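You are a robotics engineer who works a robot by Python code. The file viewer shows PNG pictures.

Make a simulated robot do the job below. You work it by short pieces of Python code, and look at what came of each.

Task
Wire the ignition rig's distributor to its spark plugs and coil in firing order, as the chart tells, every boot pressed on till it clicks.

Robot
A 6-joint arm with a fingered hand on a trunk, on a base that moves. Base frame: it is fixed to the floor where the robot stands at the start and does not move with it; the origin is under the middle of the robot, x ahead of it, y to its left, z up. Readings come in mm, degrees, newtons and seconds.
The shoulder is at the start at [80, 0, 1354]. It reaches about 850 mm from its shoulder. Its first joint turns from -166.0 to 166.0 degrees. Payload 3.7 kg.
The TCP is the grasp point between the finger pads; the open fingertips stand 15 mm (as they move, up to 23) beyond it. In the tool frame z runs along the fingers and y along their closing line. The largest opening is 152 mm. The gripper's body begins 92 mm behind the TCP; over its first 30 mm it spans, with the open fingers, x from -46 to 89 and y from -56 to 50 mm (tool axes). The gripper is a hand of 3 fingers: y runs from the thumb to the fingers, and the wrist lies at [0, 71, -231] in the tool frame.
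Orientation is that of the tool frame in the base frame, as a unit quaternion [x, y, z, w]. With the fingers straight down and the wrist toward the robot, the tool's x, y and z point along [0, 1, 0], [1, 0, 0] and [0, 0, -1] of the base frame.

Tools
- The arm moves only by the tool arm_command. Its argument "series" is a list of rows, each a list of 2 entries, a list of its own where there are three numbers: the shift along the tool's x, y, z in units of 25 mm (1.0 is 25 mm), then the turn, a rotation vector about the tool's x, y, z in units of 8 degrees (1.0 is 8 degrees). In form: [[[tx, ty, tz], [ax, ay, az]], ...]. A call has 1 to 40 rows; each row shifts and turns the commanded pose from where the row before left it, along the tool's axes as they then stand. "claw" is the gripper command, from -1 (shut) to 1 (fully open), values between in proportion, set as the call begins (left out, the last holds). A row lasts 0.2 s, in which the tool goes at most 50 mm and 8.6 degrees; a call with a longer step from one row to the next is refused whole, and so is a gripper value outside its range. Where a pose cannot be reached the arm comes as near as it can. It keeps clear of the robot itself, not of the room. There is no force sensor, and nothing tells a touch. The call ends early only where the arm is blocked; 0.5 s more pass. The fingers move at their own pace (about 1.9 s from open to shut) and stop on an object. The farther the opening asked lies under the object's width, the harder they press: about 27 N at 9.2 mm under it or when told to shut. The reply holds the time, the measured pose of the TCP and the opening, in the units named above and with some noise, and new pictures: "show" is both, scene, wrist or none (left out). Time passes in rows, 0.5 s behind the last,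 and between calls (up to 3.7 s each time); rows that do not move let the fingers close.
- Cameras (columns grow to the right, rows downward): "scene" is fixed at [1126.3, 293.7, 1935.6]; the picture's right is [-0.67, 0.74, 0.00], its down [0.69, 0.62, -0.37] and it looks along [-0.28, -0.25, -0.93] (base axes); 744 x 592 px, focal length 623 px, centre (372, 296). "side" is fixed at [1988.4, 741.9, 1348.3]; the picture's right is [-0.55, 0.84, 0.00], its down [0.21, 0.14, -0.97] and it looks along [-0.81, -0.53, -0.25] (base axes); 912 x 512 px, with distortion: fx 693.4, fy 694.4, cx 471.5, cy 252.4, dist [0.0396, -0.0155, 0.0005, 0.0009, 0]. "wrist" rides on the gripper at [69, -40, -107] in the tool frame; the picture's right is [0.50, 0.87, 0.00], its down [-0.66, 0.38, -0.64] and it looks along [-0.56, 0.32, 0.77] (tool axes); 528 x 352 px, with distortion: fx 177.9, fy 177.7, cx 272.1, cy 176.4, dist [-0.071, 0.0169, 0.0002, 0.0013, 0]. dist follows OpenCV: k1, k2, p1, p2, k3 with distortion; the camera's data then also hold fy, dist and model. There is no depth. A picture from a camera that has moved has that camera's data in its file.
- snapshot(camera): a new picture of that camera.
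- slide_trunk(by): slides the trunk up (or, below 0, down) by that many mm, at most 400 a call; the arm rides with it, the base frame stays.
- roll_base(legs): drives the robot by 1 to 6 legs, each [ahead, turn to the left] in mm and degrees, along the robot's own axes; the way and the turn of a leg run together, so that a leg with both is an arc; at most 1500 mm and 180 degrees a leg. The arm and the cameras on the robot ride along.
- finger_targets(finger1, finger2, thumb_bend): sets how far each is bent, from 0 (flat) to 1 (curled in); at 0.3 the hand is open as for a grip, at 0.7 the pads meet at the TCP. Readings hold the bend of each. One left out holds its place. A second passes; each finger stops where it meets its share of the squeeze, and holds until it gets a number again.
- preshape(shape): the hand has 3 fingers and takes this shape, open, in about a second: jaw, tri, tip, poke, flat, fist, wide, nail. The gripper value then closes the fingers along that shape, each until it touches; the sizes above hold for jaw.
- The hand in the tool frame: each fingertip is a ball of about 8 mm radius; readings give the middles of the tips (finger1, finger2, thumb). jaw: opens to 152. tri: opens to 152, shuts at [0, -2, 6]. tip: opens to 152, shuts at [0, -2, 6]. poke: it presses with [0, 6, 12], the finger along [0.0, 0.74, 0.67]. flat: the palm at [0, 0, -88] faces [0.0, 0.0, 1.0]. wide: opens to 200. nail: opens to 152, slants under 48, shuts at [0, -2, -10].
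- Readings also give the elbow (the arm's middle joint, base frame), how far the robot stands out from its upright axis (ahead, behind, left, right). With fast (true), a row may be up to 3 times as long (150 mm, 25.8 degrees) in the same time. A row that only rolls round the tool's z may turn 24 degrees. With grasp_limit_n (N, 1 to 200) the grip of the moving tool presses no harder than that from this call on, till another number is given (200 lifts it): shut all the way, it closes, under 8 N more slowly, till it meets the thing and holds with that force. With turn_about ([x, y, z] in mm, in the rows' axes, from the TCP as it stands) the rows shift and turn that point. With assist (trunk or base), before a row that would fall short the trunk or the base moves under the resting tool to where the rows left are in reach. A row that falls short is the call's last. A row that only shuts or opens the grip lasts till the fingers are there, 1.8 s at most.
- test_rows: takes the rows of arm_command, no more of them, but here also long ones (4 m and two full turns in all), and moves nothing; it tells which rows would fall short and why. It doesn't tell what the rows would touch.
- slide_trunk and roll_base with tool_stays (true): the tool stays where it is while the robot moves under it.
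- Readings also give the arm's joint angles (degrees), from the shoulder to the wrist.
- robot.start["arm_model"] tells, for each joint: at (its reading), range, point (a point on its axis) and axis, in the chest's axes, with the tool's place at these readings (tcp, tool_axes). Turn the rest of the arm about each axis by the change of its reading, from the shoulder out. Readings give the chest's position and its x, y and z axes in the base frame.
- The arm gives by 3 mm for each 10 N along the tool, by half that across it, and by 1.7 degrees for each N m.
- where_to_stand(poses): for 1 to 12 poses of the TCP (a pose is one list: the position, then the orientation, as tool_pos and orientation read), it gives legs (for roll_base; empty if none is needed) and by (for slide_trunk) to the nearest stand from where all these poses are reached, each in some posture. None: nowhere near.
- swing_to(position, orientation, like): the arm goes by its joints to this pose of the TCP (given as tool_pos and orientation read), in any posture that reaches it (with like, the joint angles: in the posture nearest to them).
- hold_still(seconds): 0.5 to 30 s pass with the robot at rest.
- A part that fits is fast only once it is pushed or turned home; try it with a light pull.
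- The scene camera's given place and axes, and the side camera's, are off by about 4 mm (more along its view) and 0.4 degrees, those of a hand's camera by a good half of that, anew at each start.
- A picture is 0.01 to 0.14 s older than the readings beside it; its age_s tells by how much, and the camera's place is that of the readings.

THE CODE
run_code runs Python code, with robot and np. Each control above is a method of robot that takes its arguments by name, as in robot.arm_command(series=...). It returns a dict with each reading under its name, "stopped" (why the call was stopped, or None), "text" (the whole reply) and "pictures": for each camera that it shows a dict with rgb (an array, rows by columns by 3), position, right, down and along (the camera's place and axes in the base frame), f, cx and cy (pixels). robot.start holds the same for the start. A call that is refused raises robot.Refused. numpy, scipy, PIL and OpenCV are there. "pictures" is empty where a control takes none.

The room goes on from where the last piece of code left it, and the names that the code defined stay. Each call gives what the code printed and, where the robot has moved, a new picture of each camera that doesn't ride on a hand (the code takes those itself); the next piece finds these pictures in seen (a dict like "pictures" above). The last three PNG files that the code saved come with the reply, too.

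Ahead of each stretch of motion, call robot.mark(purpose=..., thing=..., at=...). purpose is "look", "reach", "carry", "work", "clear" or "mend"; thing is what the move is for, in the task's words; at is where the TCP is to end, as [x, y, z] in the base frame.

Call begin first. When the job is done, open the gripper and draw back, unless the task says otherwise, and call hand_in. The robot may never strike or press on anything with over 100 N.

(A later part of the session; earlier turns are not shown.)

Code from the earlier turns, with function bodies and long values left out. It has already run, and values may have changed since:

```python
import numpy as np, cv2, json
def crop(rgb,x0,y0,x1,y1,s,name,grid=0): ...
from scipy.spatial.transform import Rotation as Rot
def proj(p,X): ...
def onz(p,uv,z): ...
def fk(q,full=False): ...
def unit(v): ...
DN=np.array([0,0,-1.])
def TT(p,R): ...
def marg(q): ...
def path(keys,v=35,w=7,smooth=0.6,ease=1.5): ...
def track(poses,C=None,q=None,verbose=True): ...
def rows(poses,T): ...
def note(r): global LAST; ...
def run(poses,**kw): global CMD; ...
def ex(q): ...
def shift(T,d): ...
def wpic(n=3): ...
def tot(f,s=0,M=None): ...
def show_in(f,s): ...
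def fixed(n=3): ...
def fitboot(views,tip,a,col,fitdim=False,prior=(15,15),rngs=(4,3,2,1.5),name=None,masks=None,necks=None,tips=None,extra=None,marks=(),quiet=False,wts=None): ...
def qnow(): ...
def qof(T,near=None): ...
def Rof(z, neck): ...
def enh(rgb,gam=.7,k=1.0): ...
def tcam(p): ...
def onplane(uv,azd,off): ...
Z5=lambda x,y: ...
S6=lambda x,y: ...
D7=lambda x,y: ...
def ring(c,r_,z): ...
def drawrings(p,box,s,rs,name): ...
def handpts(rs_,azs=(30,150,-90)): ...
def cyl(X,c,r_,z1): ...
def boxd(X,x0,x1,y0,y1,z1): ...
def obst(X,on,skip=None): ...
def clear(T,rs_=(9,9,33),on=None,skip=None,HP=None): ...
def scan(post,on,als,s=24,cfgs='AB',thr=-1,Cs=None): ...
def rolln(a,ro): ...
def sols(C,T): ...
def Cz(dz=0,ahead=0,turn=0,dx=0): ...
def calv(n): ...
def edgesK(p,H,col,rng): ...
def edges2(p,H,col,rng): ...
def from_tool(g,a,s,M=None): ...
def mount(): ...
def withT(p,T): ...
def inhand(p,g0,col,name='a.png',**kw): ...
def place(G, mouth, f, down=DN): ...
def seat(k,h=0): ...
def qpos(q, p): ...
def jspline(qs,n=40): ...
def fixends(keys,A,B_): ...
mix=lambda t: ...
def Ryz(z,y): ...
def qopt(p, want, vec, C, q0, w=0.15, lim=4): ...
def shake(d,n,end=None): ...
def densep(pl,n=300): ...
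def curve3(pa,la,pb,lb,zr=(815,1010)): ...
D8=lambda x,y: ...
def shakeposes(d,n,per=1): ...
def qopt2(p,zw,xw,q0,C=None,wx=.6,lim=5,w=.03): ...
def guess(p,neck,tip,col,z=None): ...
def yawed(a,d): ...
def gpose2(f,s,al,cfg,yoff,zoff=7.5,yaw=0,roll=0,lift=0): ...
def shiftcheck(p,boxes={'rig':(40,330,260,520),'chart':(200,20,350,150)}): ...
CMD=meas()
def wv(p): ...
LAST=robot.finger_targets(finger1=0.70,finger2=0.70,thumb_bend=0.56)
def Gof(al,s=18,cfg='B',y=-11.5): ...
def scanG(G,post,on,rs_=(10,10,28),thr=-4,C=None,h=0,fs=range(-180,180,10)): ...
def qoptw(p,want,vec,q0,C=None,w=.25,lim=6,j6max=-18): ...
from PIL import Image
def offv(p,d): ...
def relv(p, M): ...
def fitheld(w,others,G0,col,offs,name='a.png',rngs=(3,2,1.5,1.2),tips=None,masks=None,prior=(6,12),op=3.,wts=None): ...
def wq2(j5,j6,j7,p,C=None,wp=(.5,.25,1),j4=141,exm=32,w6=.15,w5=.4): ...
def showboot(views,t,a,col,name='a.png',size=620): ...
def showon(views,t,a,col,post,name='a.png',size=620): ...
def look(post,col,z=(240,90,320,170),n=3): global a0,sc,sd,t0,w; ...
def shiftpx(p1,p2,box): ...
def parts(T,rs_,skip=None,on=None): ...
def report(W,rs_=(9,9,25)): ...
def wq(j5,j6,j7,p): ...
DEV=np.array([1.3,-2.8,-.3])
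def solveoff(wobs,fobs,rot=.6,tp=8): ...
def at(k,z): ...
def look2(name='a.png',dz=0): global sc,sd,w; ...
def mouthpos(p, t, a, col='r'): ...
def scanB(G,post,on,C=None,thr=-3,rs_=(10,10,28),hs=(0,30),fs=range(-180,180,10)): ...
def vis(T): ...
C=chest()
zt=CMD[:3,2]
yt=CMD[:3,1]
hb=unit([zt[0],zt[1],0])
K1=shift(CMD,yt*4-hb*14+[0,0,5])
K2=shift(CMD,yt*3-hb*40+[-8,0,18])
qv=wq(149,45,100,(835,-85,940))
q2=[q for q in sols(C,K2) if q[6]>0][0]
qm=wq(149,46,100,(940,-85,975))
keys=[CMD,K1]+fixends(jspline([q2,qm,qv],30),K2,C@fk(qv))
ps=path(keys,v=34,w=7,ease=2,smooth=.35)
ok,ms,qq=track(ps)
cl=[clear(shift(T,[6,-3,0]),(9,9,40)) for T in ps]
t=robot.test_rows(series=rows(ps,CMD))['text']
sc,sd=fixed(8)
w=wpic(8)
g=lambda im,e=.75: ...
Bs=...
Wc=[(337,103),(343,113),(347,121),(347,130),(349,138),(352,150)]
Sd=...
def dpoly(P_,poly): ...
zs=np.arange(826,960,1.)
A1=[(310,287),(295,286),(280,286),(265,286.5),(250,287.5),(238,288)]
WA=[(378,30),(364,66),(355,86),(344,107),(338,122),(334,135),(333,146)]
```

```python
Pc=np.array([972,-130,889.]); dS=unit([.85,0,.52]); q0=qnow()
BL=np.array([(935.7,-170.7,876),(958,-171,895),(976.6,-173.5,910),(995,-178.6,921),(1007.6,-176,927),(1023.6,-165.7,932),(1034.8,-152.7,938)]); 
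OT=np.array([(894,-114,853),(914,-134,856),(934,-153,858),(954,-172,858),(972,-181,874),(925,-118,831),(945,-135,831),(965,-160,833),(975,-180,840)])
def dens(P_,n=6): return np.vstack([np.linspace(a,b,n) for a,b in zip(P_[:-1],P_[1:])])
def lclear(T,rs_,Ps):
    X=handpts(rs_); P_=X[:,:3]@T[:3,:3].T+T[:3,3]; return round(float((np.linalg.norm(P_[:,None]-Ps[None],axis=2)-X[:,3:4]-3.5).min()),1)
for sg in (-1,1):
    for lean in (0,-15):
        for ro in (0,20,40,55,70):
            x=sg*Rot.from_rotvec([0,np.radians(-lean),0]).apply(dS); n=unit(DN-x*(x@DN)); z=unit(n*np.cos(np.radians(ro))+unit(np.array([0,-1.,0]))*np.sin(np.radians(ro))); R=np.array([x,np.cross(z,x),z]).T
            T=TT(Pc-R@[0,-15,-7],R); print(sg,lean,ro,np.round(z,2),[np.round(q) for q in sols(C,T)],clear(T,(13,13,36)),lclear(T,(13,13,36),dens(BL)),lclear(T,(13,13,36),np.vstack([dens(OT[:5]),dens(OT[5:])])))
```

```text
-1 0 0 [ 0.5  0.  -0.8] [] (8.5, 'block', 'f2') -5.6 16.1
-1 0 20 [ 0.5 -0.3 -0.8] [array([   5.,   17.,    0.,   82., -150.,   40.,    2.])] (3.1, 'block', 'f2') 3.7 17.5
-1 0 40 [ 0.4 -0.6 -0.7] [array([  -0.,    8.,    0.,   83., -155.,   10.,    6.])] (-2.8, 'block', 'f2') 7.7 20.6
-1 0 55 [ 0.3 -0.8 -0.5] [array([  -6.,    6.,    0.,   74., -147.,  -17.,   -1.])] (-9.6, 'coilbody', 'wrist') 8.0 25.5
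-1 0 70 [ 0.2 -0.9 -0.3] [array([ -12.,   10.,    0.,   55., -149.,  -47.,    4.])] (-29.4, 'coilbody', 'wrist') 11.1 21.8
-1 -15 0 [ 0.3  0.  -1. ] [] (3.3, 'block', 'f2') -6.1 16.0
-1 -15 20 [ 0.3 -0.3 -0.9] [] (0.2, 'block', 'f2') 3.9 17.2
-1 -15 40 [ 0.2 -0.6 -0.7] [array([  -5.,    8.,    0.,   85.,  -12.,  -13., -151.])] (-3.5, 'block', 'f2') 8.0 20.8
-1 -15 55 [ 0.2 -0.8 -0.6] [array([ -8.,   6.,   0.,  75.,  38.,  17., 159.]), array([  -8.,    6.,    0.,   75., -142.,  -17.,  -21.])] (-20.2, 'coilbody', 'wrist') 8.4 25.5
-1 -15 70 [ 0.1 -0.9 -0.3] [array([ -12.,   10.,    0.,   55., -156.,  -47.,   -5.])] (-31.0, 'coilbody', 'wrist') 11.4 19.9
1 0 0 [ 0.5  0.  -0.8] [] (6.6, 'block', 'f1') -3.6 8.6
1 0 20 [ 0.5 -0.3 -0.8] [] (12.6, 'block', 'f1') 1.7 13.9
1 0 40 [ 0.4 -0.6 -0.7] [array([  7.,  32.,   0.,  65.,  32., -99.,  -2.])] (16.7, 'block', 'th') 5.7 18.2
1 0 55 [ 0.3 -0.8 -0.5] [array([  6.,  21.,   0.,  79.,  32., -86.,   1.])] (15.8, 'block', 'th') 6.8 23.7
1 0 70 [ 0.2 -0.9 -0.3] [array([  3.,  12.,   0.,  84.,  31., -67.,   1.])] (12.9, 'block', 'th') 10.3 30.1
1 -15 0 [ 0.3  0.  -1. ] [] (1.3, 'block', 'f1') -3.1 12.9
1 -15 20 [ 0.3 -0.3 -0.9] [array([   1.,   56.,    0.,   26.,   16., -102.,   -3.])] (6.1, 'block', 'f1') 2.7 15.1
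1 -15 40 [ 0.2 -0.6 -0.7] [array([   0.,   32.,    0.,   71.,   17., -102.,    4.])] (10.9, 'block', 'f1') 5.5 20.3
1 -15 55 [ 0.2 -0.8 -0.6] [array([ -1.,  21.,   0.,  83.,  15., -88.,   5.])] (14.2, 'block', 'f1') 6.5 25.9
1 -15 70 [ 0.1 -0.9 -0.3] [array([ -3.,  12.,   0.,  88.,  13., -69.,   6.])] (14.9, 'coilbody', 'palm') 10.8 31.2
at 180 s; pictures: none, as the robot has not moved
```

```python
best=[]
OTd=np.vstack([dens(OT[:5]),dens(OT[5:])]); BLd=dens(BL)
for Pc_,dS_ in [(np.array([972,-130,889.]),unit([.85,0,.52])),(np.array([962,-129,884.]),unit([.9,-.08,.42]))]:
  for j5 in range(-30,100,15):
    for j6 in range(-60,41,15):
        for j7 in (120,135,150,165):
            q=q0.copy(); q[4:]=[j5,j6,j7]; q=qpos(q,Pc_); T=C@fk(q)
            if abs(T[:3,0]@dS_)<.85: continue
            q=qpos(q,Pc_-T[:3,:3]@[0,-15,-7]); T=C@fk(q)
            if marg(q)<4 or ex(q)<28: continue
            c=clear(T,(13,13,36)); l1_=lclear(T,(13,13,36),BLd); l2_=lclear(T,(13,13,36),OTd); an=np.degrees(np.arccos(abs(T[:3,0]@dS_)))
            best.append((min(c[0],12)+min(l1_,6)+min(l2_,8)-an*.4,Pc_[0],np.round(q),np.round(T[:3,2],2),c,l1_,l2_,round(an)))
for b in sorted(best,key=lambda b:-b[0])[:10]: print(b)
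```

```text
(np.float64(21.648112176249672), np.float64(962.0), array([  7.,  13.,   0.,  81.,  45., -30., 165.]), array([ 0.5, -0.5, -0.7]), (14.1, 'block', 'f2'), 6.8, 17.6, 11)
(np.float64(20.746088054327142), np.float64(962.0), array([  4.,   9.,   0.,  80.,  60., -15., 150.]), array([ 0.4, -0.6, -0.7]), (10.9, 'block', 'f2'), 8.1, 19.9, 10)
(np.float64(20.598476294137793), np.float64(962.0), array([  3.,   9.,   0.,  82.,  45., -15., 165.]), array([ 0.4, -0.6, -0.7]), (10.0, 'block', 'f2'), 8.0, 19.5, 9)
(np.float64(20.59592126586084), np.float64(962.0), array([  5.,   8.,   0.,  79.,  75., -15., 135.]), array([ 0.5, -0.6, -0.6]), (11.4, 'block', 'f2'), 8.1, 20.4, 12)
(np.float64(20.313308067730176), np.float64(962.0), array([  5.,   8.,   0.,  77.,  90., -15., 120.]), array([ 0.5, -0.7, -0.6]), (11.6, 'block', 'f2'), 8.2, 19.4, 13)
(np.float64(20.09573644529281), np.float64(962.0), array([ -0.,   8.,   0.,  84.,  30., -15., 165.]), array([ 0.3, -0.6, -0.8]), (11.6, 'block', 'f2'), 8.3, 19.7, 14)
(np.float64(19.984098077730224), np.float64(962.0), array([  8.,  13.,   0.,  78.,  60., -30., 150.]), array([ 0.5, -0.5, -0.7]), (15.7, 'block', 'f2'), 7.1, 18.5, 15)
(np.float64(19.937765887581342), np.float64(962.0), array([  1.,   8.,   0.,  83.,  45., -15., 150.]), array([ 0.3, -0.6, -0.7]), (13.0, 'block', 'f2'), 8.5, 20.1, 15)
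(np.float64(19.828568397258554), np.float64(962.0), array([  2.,  12.,   0.,  85.,  30., -30., 165.]), array([ 0.3, -0.5, -0.8]), (15.3, 'block', 'f2'), 7.3, 17.7, 15)
(np.float64(19.415616611545584), np.float64(962.0), array([  2.,   8.,   0.,  82.,  60., -15., 135.]), array([ 0.3, -0.6, -0.7]), (13.9, 'block', 'f2'), 8.7, 19.7, 16)
at 180 s; pictures: none, as the robot has not moved
```

```python
Pc=np.array([962,-129,884.]); q=wq(50,-28,158,Pc); T=C@fk(q); q=qpos(q,Pc-T[:3,:3]@[0,-14,-7]); TC=C@fk(q); TP=shift(TC,-TC[:3,2]*45-DEV); qp=qpos(q,TP[:3,3])
TP=TT(TP[:3,3],TC[:3,:3]); qp=min(sols(C,TP),key=lambda s:np.abs(s-q).max()); print(q,qp)
qm=qpos((q0+qp)/2,np.array([890,-95,950.]))
keys=fixends(jspline([q0,qm,qp],40),CMD,TP); ps=path(keys,v=30,w=8,ease=1.5,smooth=.35); ok,ms,qq=track(ps)
cl=[clear(T,(13,13,40)) for T in ps]; print(cl); t=robot.test_rows(series=rows(ps,CMD))['text']; print(t)
if ok and t.startswith('every') and min(c[0] for c in cl)>10:
    robot.mark(purpose="reach",thing="bend of the second lead",at=TC[:3,3].round().tolist())
    r=run(ps); sc,sd=fixed(3); w=wpic(5); W2_=w; Image.fromarray(g(w['rgb'],.8)).resize((1848,1232),Image.LANCZOS).save('c.png'); print(LAST['fingertips'])
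```

```text
[  6.6  12.2   0.   80.8  50.  -28.  158. ] [ 10.7   8.5   0.   93.1  44.9 -36.8 164.6]
rows 12 maxstep 18.9 minmarg 7.5 end [ 10.9   8.3   0.   93.3  45.1 -37.  164.5]
[(94.5, 'table', 'f1'), (91.9, 'table', 'f1'), (93.3, 'table', 'f1'), (95.6, 'table', 'f1'), (96.1, 'table', 'f1'), (93.1, 'table', 'f1'), (76.8, 'coilbody', 'f2'), (60.3, 'block', 'f2'), (44.0, 'block', 'f2'), (36.8, 'block', 'f2'), (40.6, 'block', 'f2'), (43.6, 'block', 'f2')]
every row is in reach
fingertips at the last pose, as now bent (base frame): [[941.0, -96.0, 892.0], [959.0, -94.0, 903.0], [943.0, -135.0, 918.0]]
t 182.9 pos [944.9, -98.8, 903.9] dev [ 1.1 -4.1 -1.1] ang [-0.1 -0.1 -0.3] q [10.4, 8.8, 0.0, 92.3, 44.9, -36.0, 164.6] stopped None
[[10.2, 6.1, 5.8], [-10.6, 6.0, 6.4], [-0.1, -39.2, 7.8]]
at 183 s; pictures: scene, side, c.png
```

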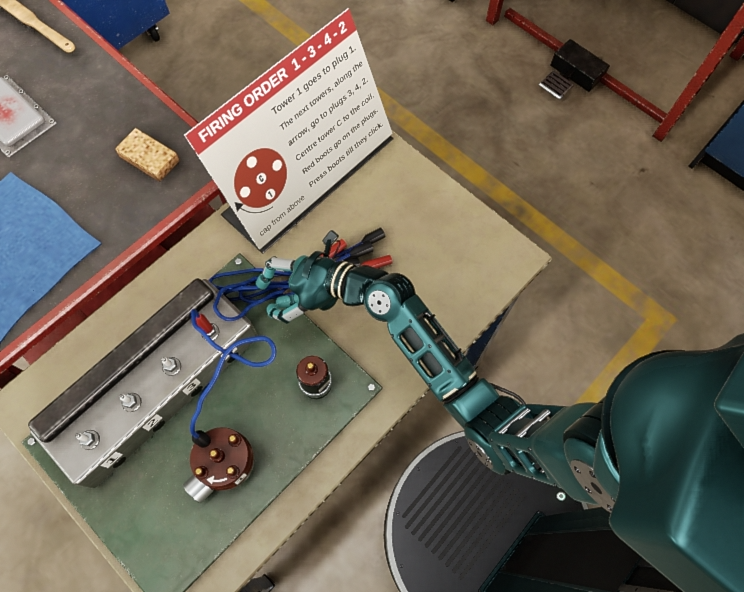

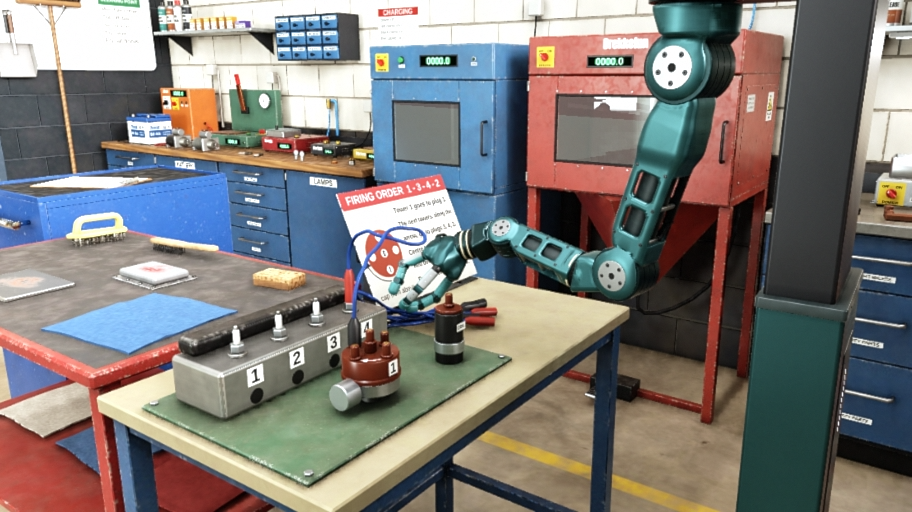

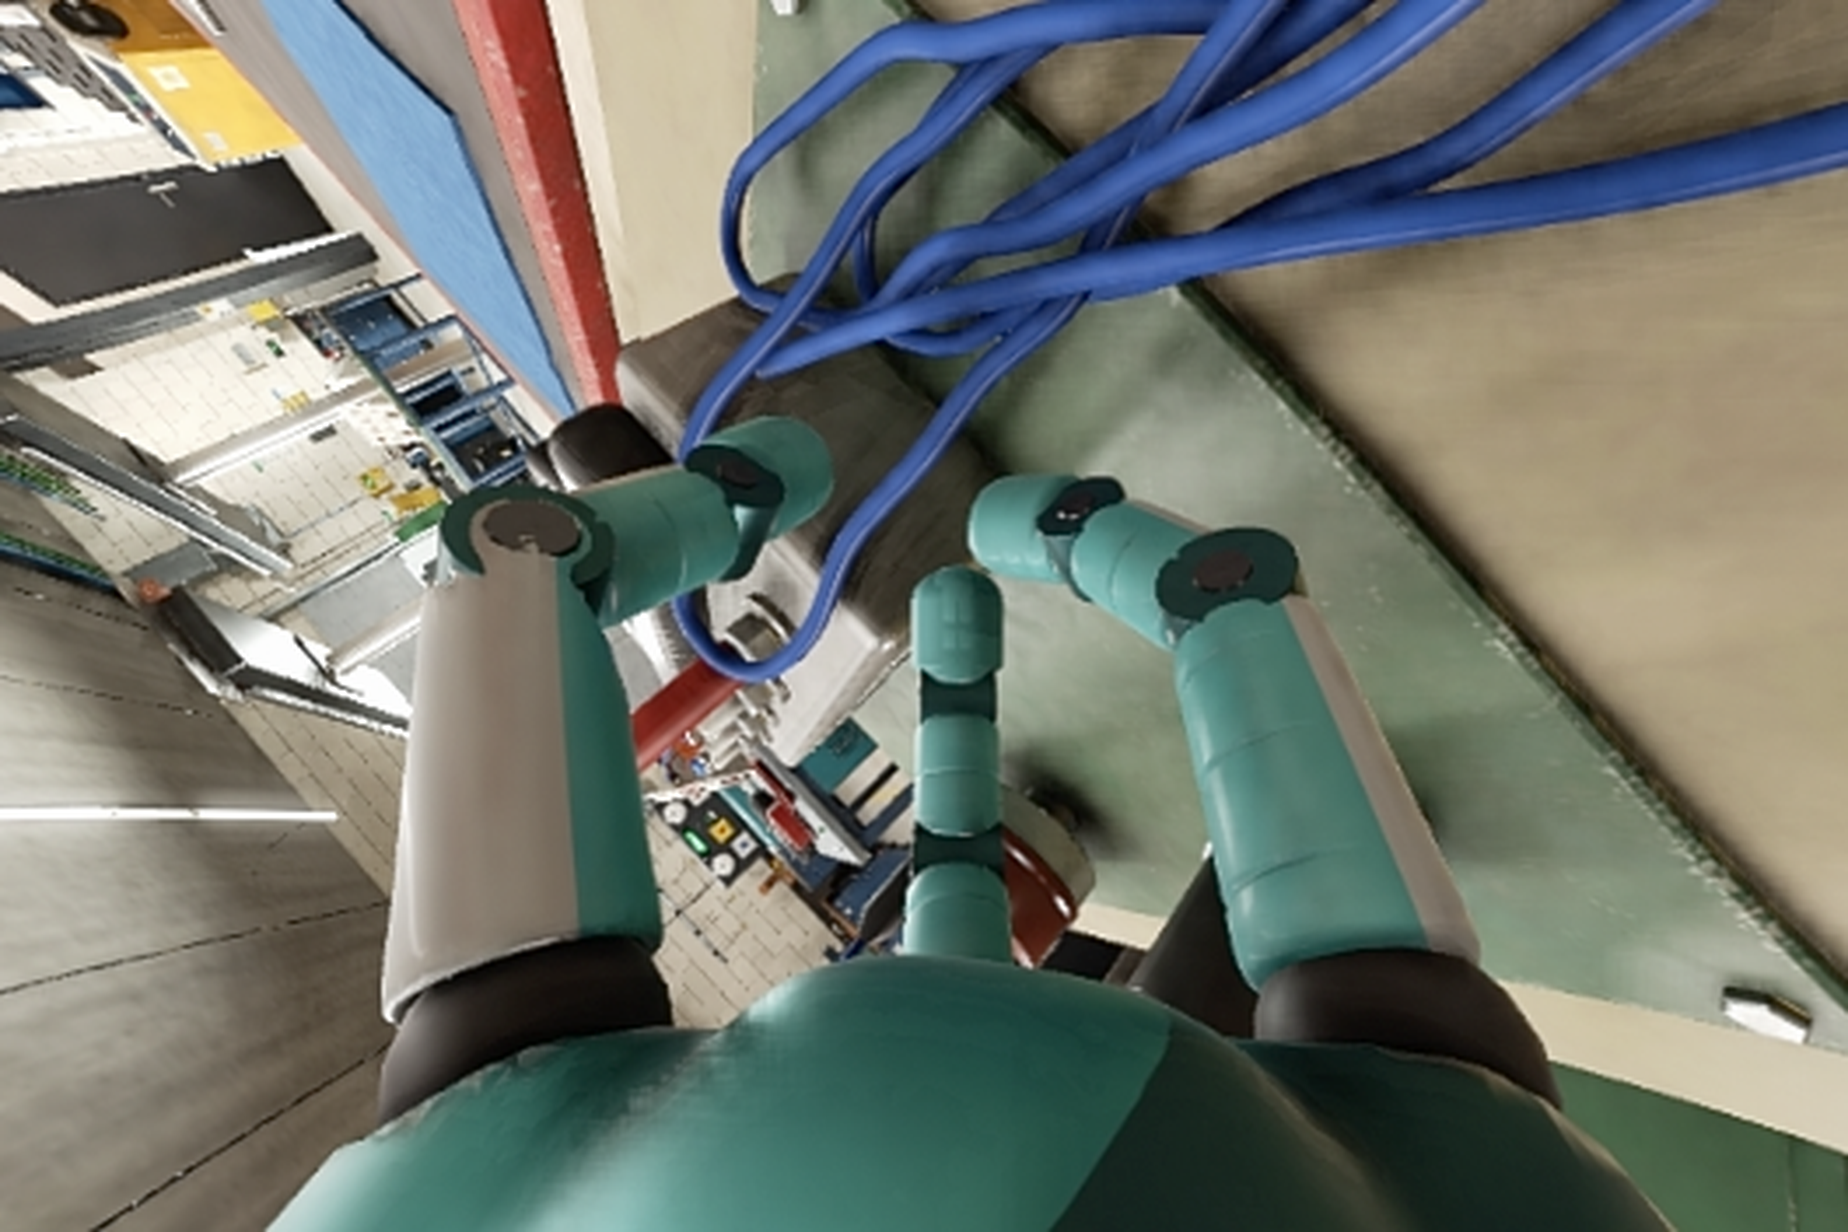

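```python
Wc=np.array([(1085,300),(1010,355),(950,425),(900,485),(850,540),(830,595),(800,650)])/3.5-.36
for uv in Bs[1:7]:
    X=np.array([onz(sc,uv,z) for z in zs]); d1=dpoly(proj(wv(w),X),Wc); P_=X[d1.argmin()]; print(uv,P_,round(d1.min(),1),'in tool at goal',np.linalg.inv(TC)[:3]@np.r_[P_,1])
ps=path([CMD,shift(TC,-DEV)],v=22,ease=1); track(ps)
r=run(ps); w=wpic(2); crop(g(w['rgb']),150,40,370,230,5,'a.png',20)
```

```text
(275, 293) [ 931.  -128.5  861. ] 0.1 in tool at goal [37.1 -8.2 -4.7]
(266, 297) [ 950.5 -128.7  877. ] 0.1 in tool at goal [ 12.4 -13.   -7. ]
(257, 302) [ 969.7 -130.1  886. ] 0.0 in tool at goal [ -8.5 -15.5  -3.8]
(250, 305.5) [ 983.8 -131.6  893. ] 0.0 in tool at goal [-23.9 -17.9  -1.4]
(245.5, 310.5) [ 994.3 -135.5  881. ] 0.1 in tool at goal [-26.7 -14.   14.3]
(241, 315) [1004.5 -139.3  871. ] 0.0 in tool at goal [-30.2 -11.   28.3]
rows 4 maxstep 4.0 minmarg 8.4 end [  7.   11.6   0.   81.7  50.1 -28.5 158. ]
t 184.1 pos [967.8, -120.0, 871.3] dev [ 2.5 -3.4 -0.8] ang [-0.2  0.1 -0.3] q [6.5, 12.0, 0.0, 81.0, 49.9, -27.8, 158.2] stopped None
at 184 s; pictures: scene, side, a.png
```

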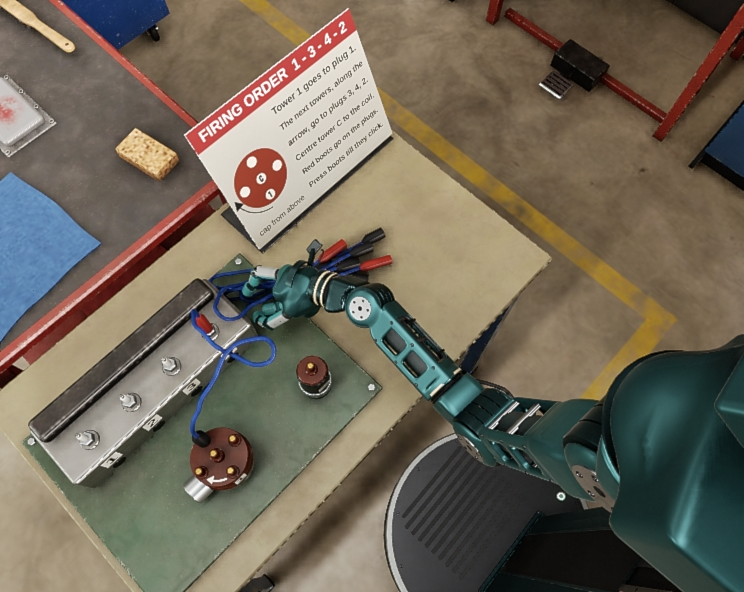

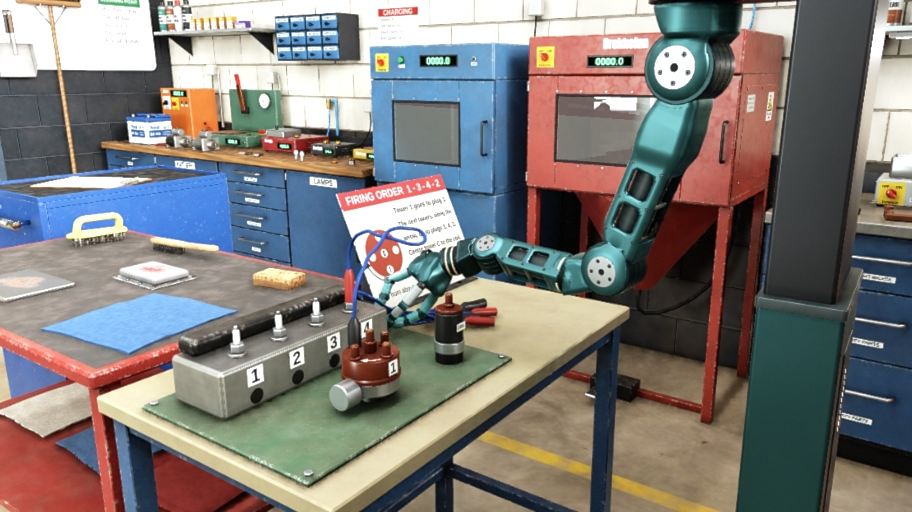

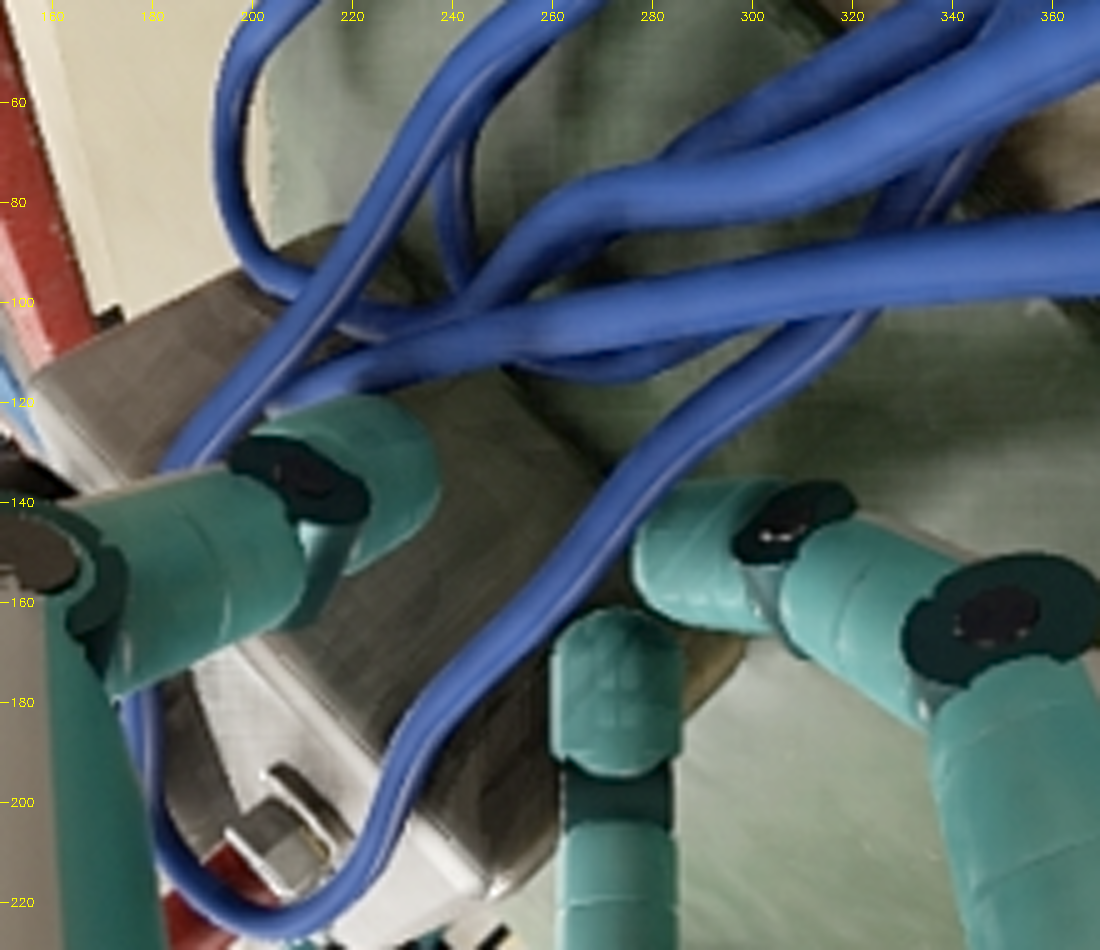

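```python
r=robot.finger_targets(finger1=.695,finger2=.695,thumb_bend=.685); note(r); print(LAST['fingertips'])
q0=qnow()
W=[q0,wq(47,-33,160,(978,-113,900)),wq(42,-40,162,(995,-110,940)),wq(35,-50,164,(998,-112,985)),wq(28,-58,164,(980,-112,1035))]
for q in W: T=C@fk(q); print(q,T[:3,2],clear(T,(9,9,12)))
keys=fixends(jspline(W,40),CMD,C@fk(W[-1])); ps=path(keys,v=22,w=6,ease=1.5,smooth=.3); ok,ms,qq=track(ps); t=robot.test_rows(series=rows(ps,CMD))['text']; print(t)
if ok and t.startswith('every'):
    robot.mark(purpose="work",thing="draw the second lead out of the bundle by its bend",at=[745,-30,1240])
    r=run(ps); sc,sd=fixed(2); w=wpic(2); Image.fromarray(g(w['rgb'],.8)).resize((1320,880),Image.LANCZOS).save('c.png'); crop(sd['rgb'],330,170,530,350,6,'b.png',20)
```

```text
t 185.0 pos [967.6, -119.8, 871.5] dev [ 2.3 -3.2 -0.6] ang [-0.1  0.1 -0.4] q [6.6, 12.0, 0.0, 81.1, 49.8, -27.8, 158.3] stopped None
[[8.3, 5.0, 5.7], [-8.5, 4.8, 5.6], [0.1, -12.6, 7.0]]
[  6.6  12.    0.   81.1  49.8 -27.8 158.3] [ 0.5 -0.5 -0.7] (16.7, 'block', 'f2')
[  6.  11.   0.  88.  47. -33. 160.] [ 0.5 -0.5 -0.7] (8.1, 'block', 'f2')
[  4.1  11.7   0.   96.   42.  -40.  162. ] [ 0.5 -0.5 -0.7] (21.5, 'block', 'f2')
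[  2.6  14.9   0.  103.5  35.  -50.  164. ] [ 0.4 -0.5 -0.8] (51.7, 'p4', 'th')
[  2.2  17.1   0.  112.5  28.  -58.  164. ] [ 0.3 -0.5 -0.8] (78.2, 'p4', 'f2')
rows 10 maxstep 4.5 minmarg 8.1 end [  2.4  17.    0.  112.7  28.2 -58.1 163.9]
every row is in reach
fingertips at the last pose, as now bent (base frame): [[973.0, -116.0, 1026.0], [989.0, -110.0, 1028.0], [985.0, -127.0, 1037.0]]
t 187.5 pos [980.7, -114.5, 1034.5] dev [ 1.8 -3.6 -0.4] ang [ 0.1 -0.1 -0.3] q [2.0, 17.4, 0.0, 112.1, 27.5, -57.8, 164.4] stopped None
at 188 s; pictures: scene, side, c.png, b.png
```

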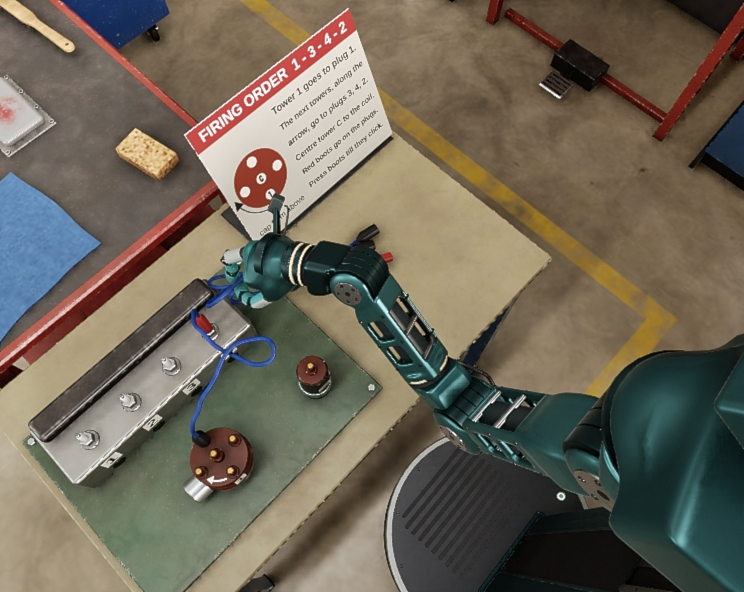

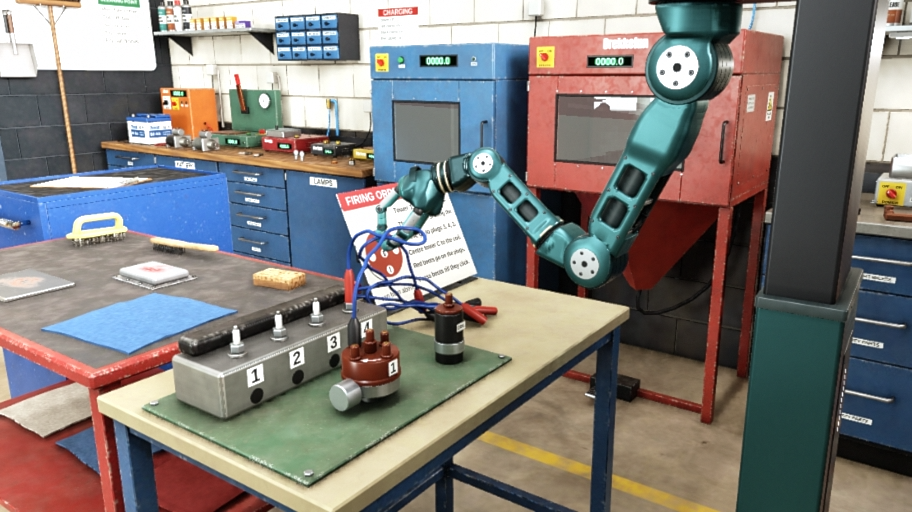

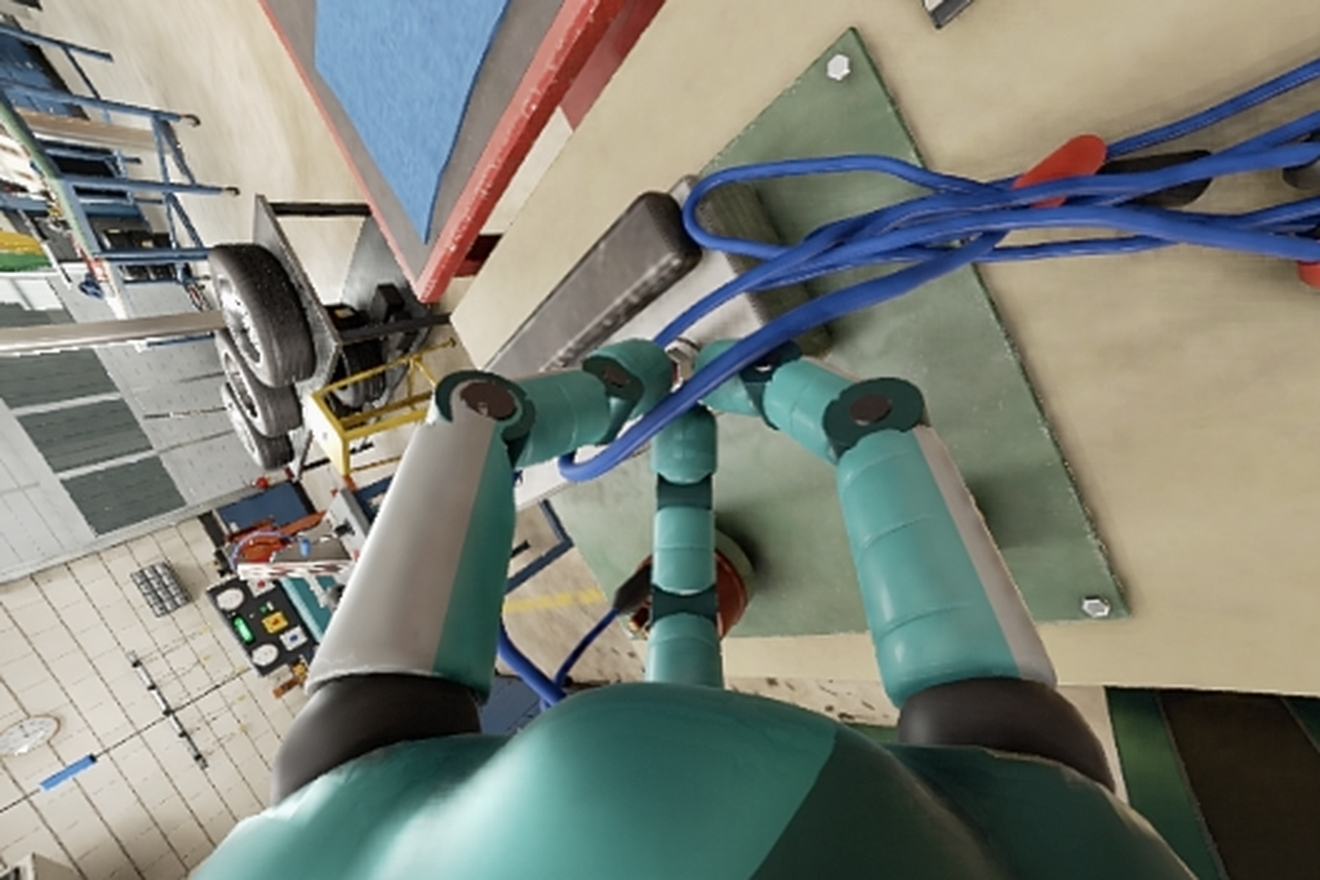

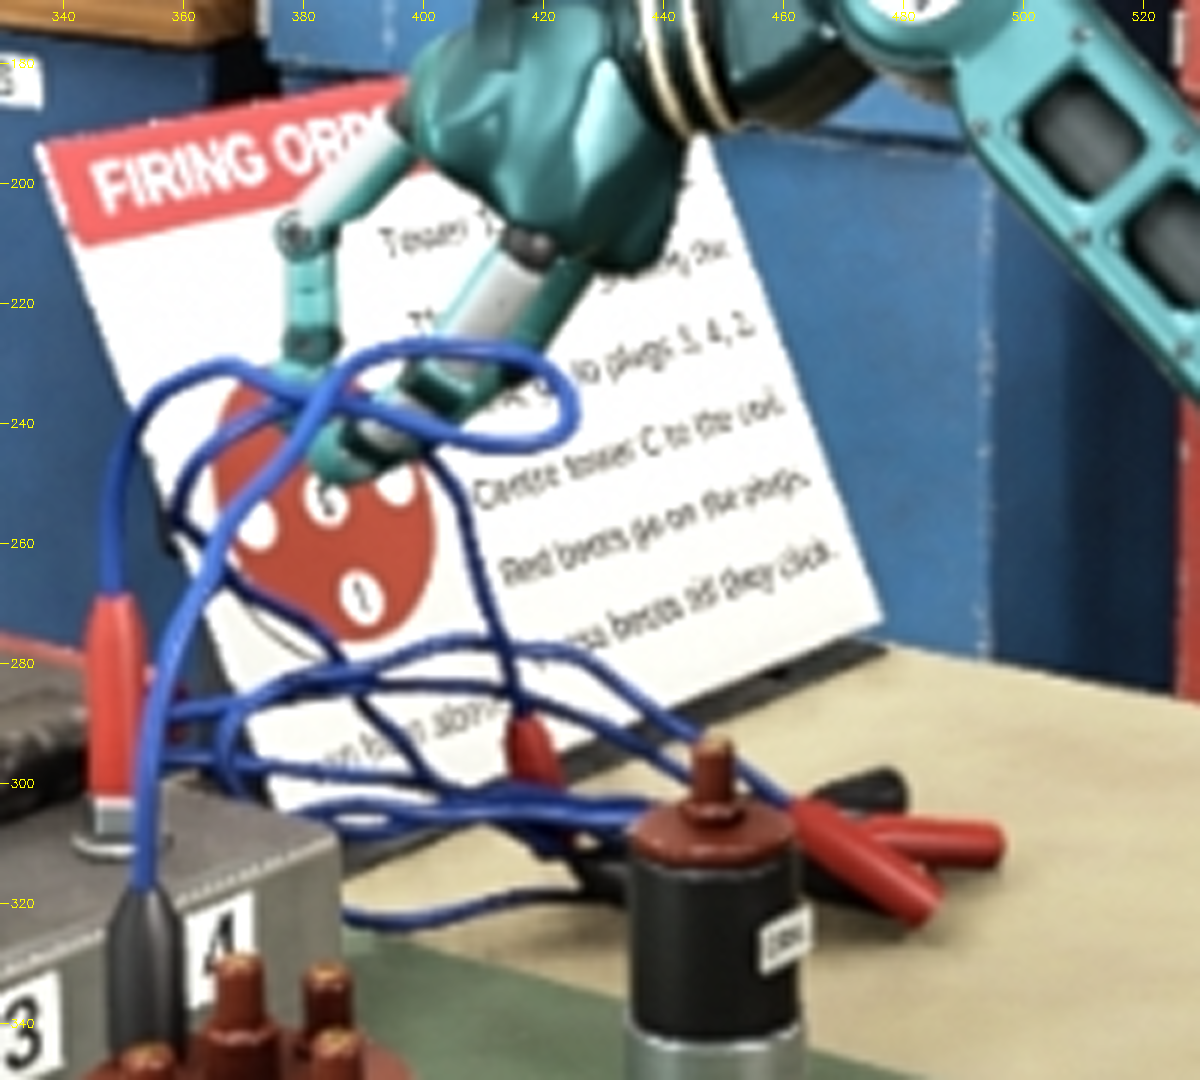

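```python
q0=qnow()
W=[q0,wq(22,-66,160,(935,-105,1100)),wq(15,-75,156,(880,-95,1165))]
for q in W: T=C@fk(q); print(q,T[:3,2],clear(T,(9,9,12)))
keys=fixends(jspline(W,40),CMD,C@fk(W[-1])); ps=path(keys,v=28,w=6,ease=1.5,smooth=.3); ok,ms,qq=track(ps); t=robot.test_rows(series=rows(ps,CMD))['text']; print(t)
def views(box=(330,130,560,350)):
    global sc,sd,w
    sc,sd=fixed(2); w=wpic(2); Image.fromarray(g(w['rgb'],.8)).resize((1320,880),Image.LANCZOS).save('c.png'); crop(sd['rgb'],*box,5,'b.png',20)
if ok and t.startswith('every'):
    r=run(ps,claw=-1); print(LAST['fingertips']); views()
```

```text
[  2.   17.4   0.  112.1  27.5 -57.8 164.4] [ 0.3 -0.5 -0.8] (76.7, 'p4', 'f2')
[  4.1  19.2   0.  124.   22.  -66.  160. ] [ 0.1 -0.6 -0.8] (143.3, 'p4', 'f2')
[  6.3  23.9   0.  132.7  15.  -75.  156. ] [-0.1 -0.7 -0.7] (221.2, 'p4', 'f2')
rows 8 maxstep 3.7 minmarg 8.5 end [  6.5  23.8   0.  133.   15.2 -75.2 156. ]
every row is in reach
fingertips at the last pose, as now bent (base frame): [[868.0, -99.0, 1159.0], [886.0, -95.0, 1154.0], [884.0, -110.0, 1168.0]]
t 189.7 pos [879.8, -95.4, 1165.1] dev [ 0.9 -1.7  0.1] ang [-0.2 -0.1 -0.1] q [6.0, 23.9, 0.0, 132.4, 14.5, -74.4, 156.1] stopped None
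[[3.7, 1.8, 6.4], [-3.6, 1.4, 5.4], [0.6, -6.3, 5.8]]
at 192 s; pictures: scene, side, c.png, b.png
```

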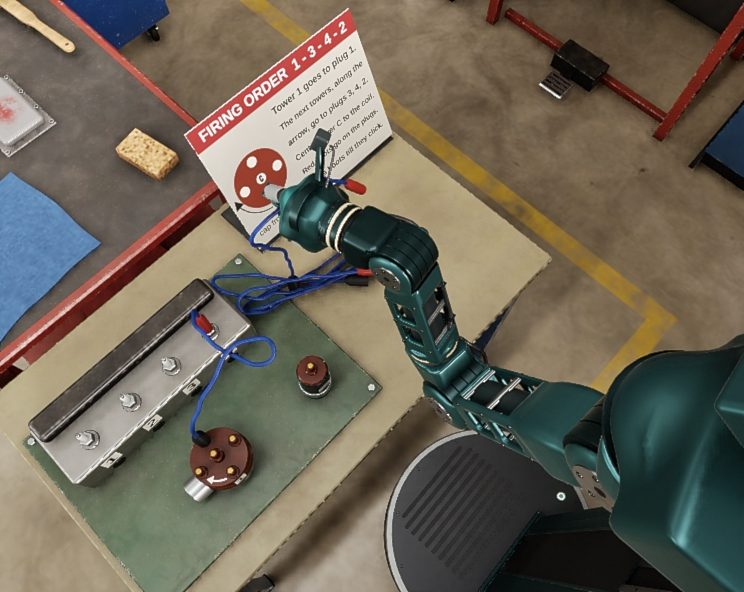

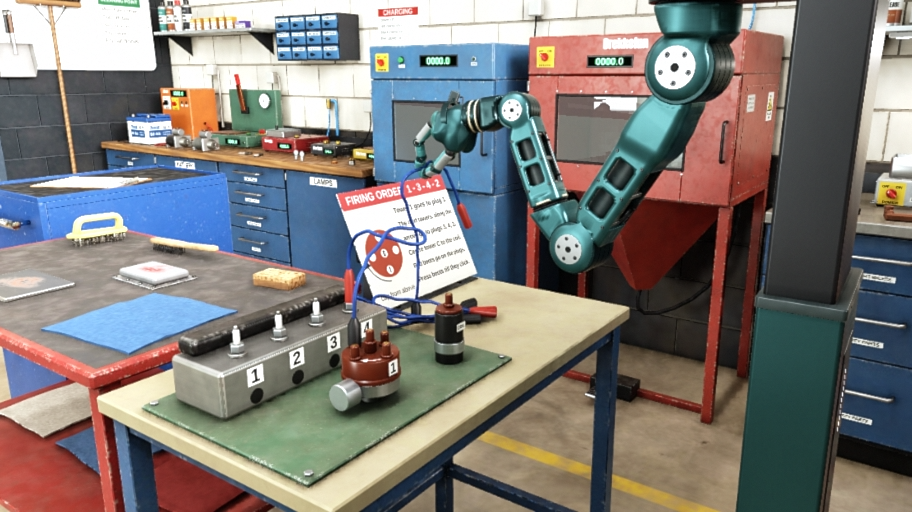

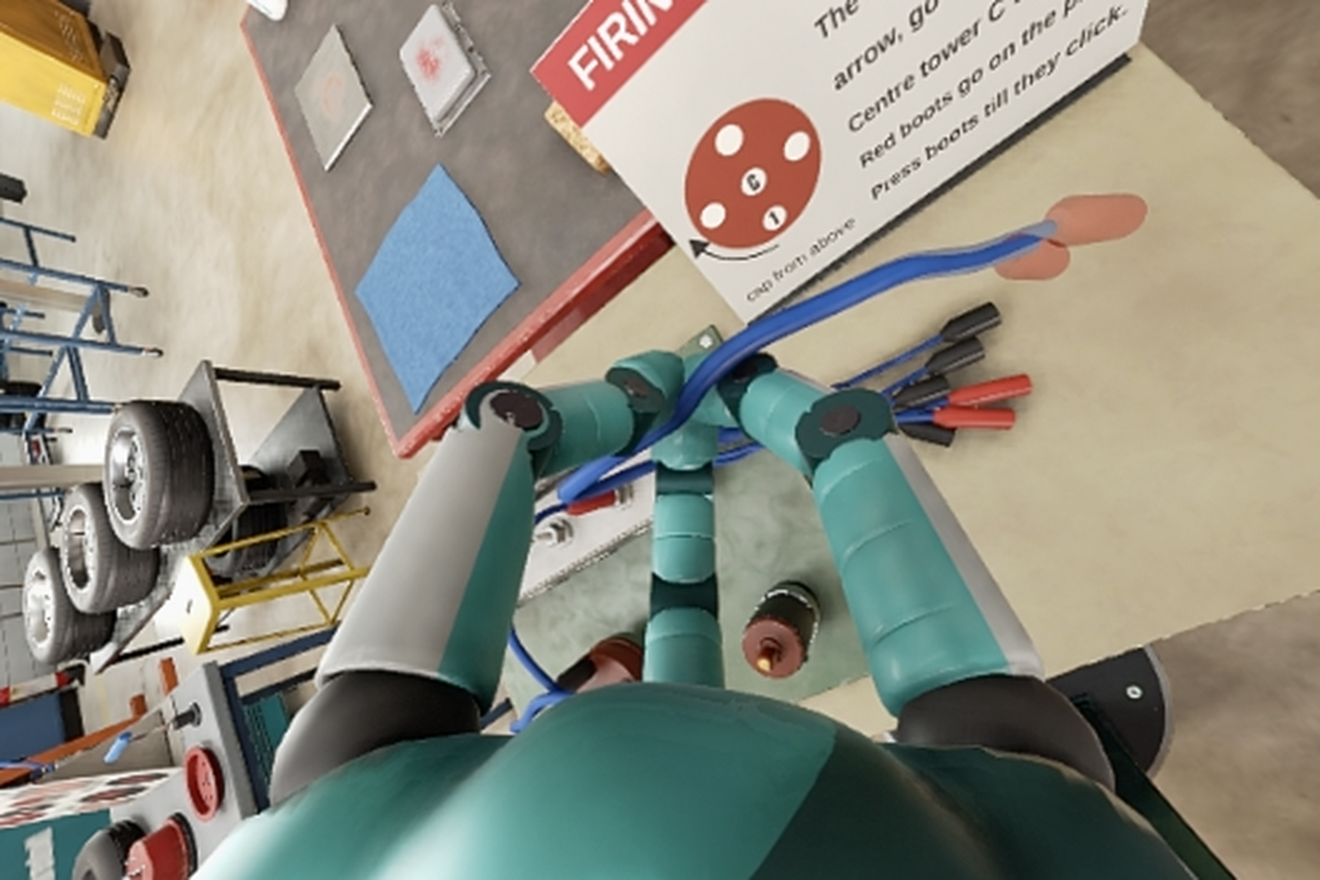

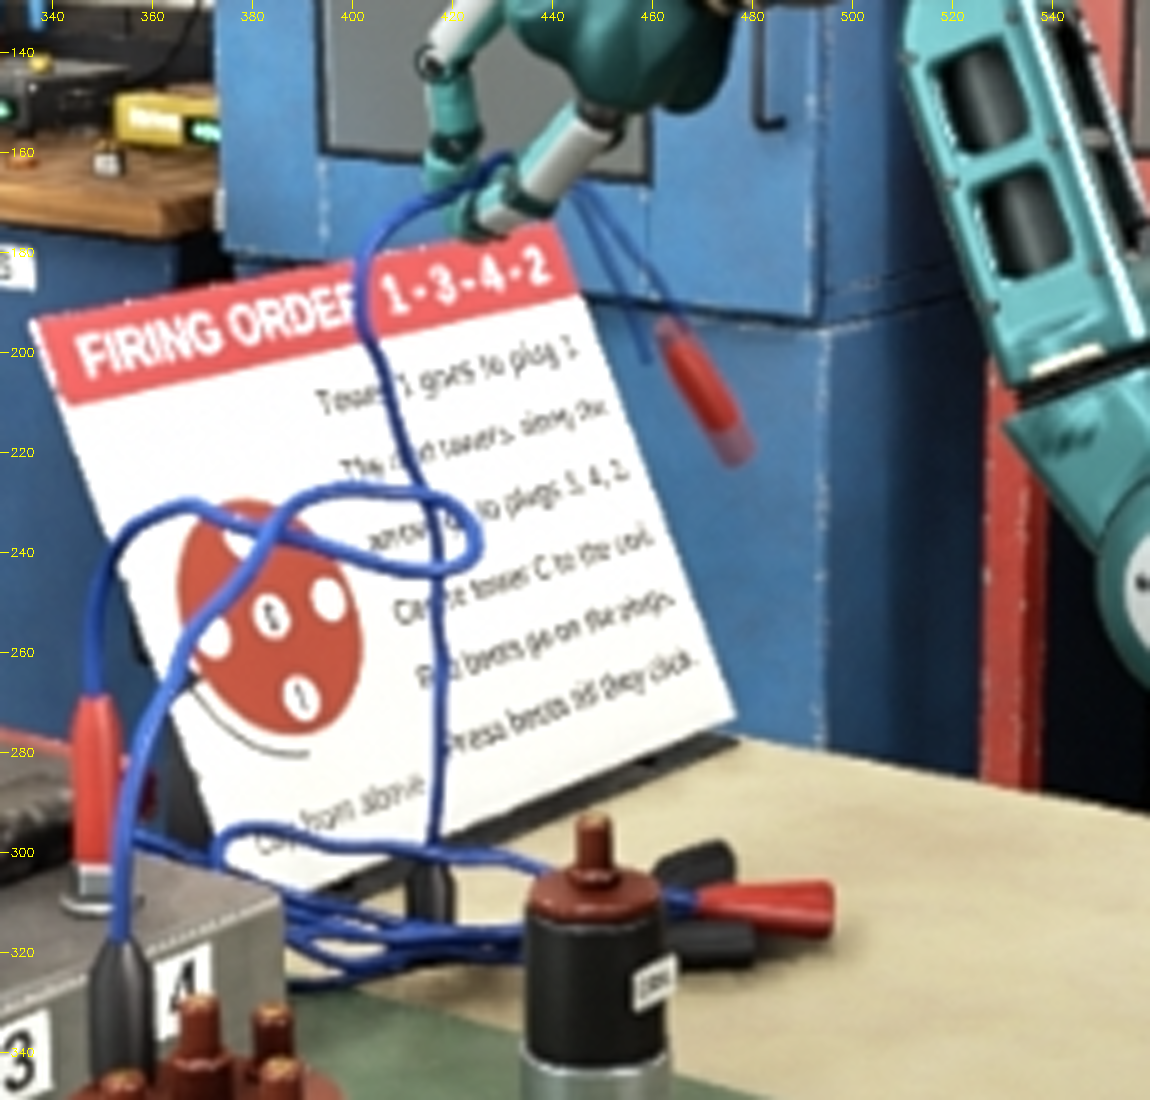

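```python
q0=qnow()
W=[q0,wq2(8,-82,152,(860,-120,1235),wp=(1,.5,1)),wq2(-15,-88,150,(780,-50,1270),wp=(1,.5,1)),wq2(-42,-88,152,(640,100,1245),wp=(1,1,1))]
for q in W: T=C@fk(q); print(q,T[:3,3],T[:3,2],T[:3,0],clear(T,(9,9,12)))
keys=fixends(jspline(W,40),CMD,C@fk(W[-1])); ps=path(keys,v=32,w=7,ease=2.5,smooth=.3); ok,ms,qq=track(ps); t=robot.test_rows(series=rows(ps,CMD))['text']; print(t)
if ok and t.startswith('every'):
    robot.mark(purpose="carry",thing="second lead, to lay it out on the table",at=[880,110,850])
    r=run(ps); views((400,80,700,380)); sc,sd=fixed(5); crop(g(sc['rgb']),195,215,405,335,8,'a.png',10)
```

```text
[  6.   23.9   0.  132.4  14.5 -74.4 156.1] [ 879.6  -95.4 1164.9] [-0.1 -0.7 -0.7] [-0.9 -0.2  0.3] (220.0, 'p4', 'f2')
[  4.4  35.8   0.  129.8   8.  -82.  152. ] [ 858.7 -118.9 1234.8] [-0.2 -0.7 -0.7] [-0.9 -0.1  0.4] (250.7, 'chart', 'th')
[  3.4  36.1   0.  141.  -15.2 -89.4 150. ] [ 778.7  -49.1 1269.7] [-0.5 -0.6 -0.6] [-0.8  0.2  0.5] (326.7, 'chart', 'th')
[  16.7   40.9    0.   141.   -45.8 -106.   152. ] [ 638.5  100.8 1244.6] [-0.7 -0.  -0.8] [-0.5  0.7  0.4] (406.2, 'coil', 'f2')
rows 16 maxstep 6.4 minmarg 5.6 end [  17.1   40.9    0.   141.1  -45.5 -106.1  151.9]
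every row is in reach
fingertips at the last pose, as now bent (base frame): [[635.0, 103.0, 1240.0], [639.0, 98.0, 1236.0], [633.0, 95.0, 1242.0]]
t 197.7 pos [639.5, 99.2, 1243.1] dev [ 1.  -1.6 -1.5] ang [-0.2  0.1  0.1] q [16.7, 40.5, 0.0, 141.0, -45.7, -105.7, 152.4] stopped None
at 205 s; pictures: scene, side, c.png, b.png, a.png
```

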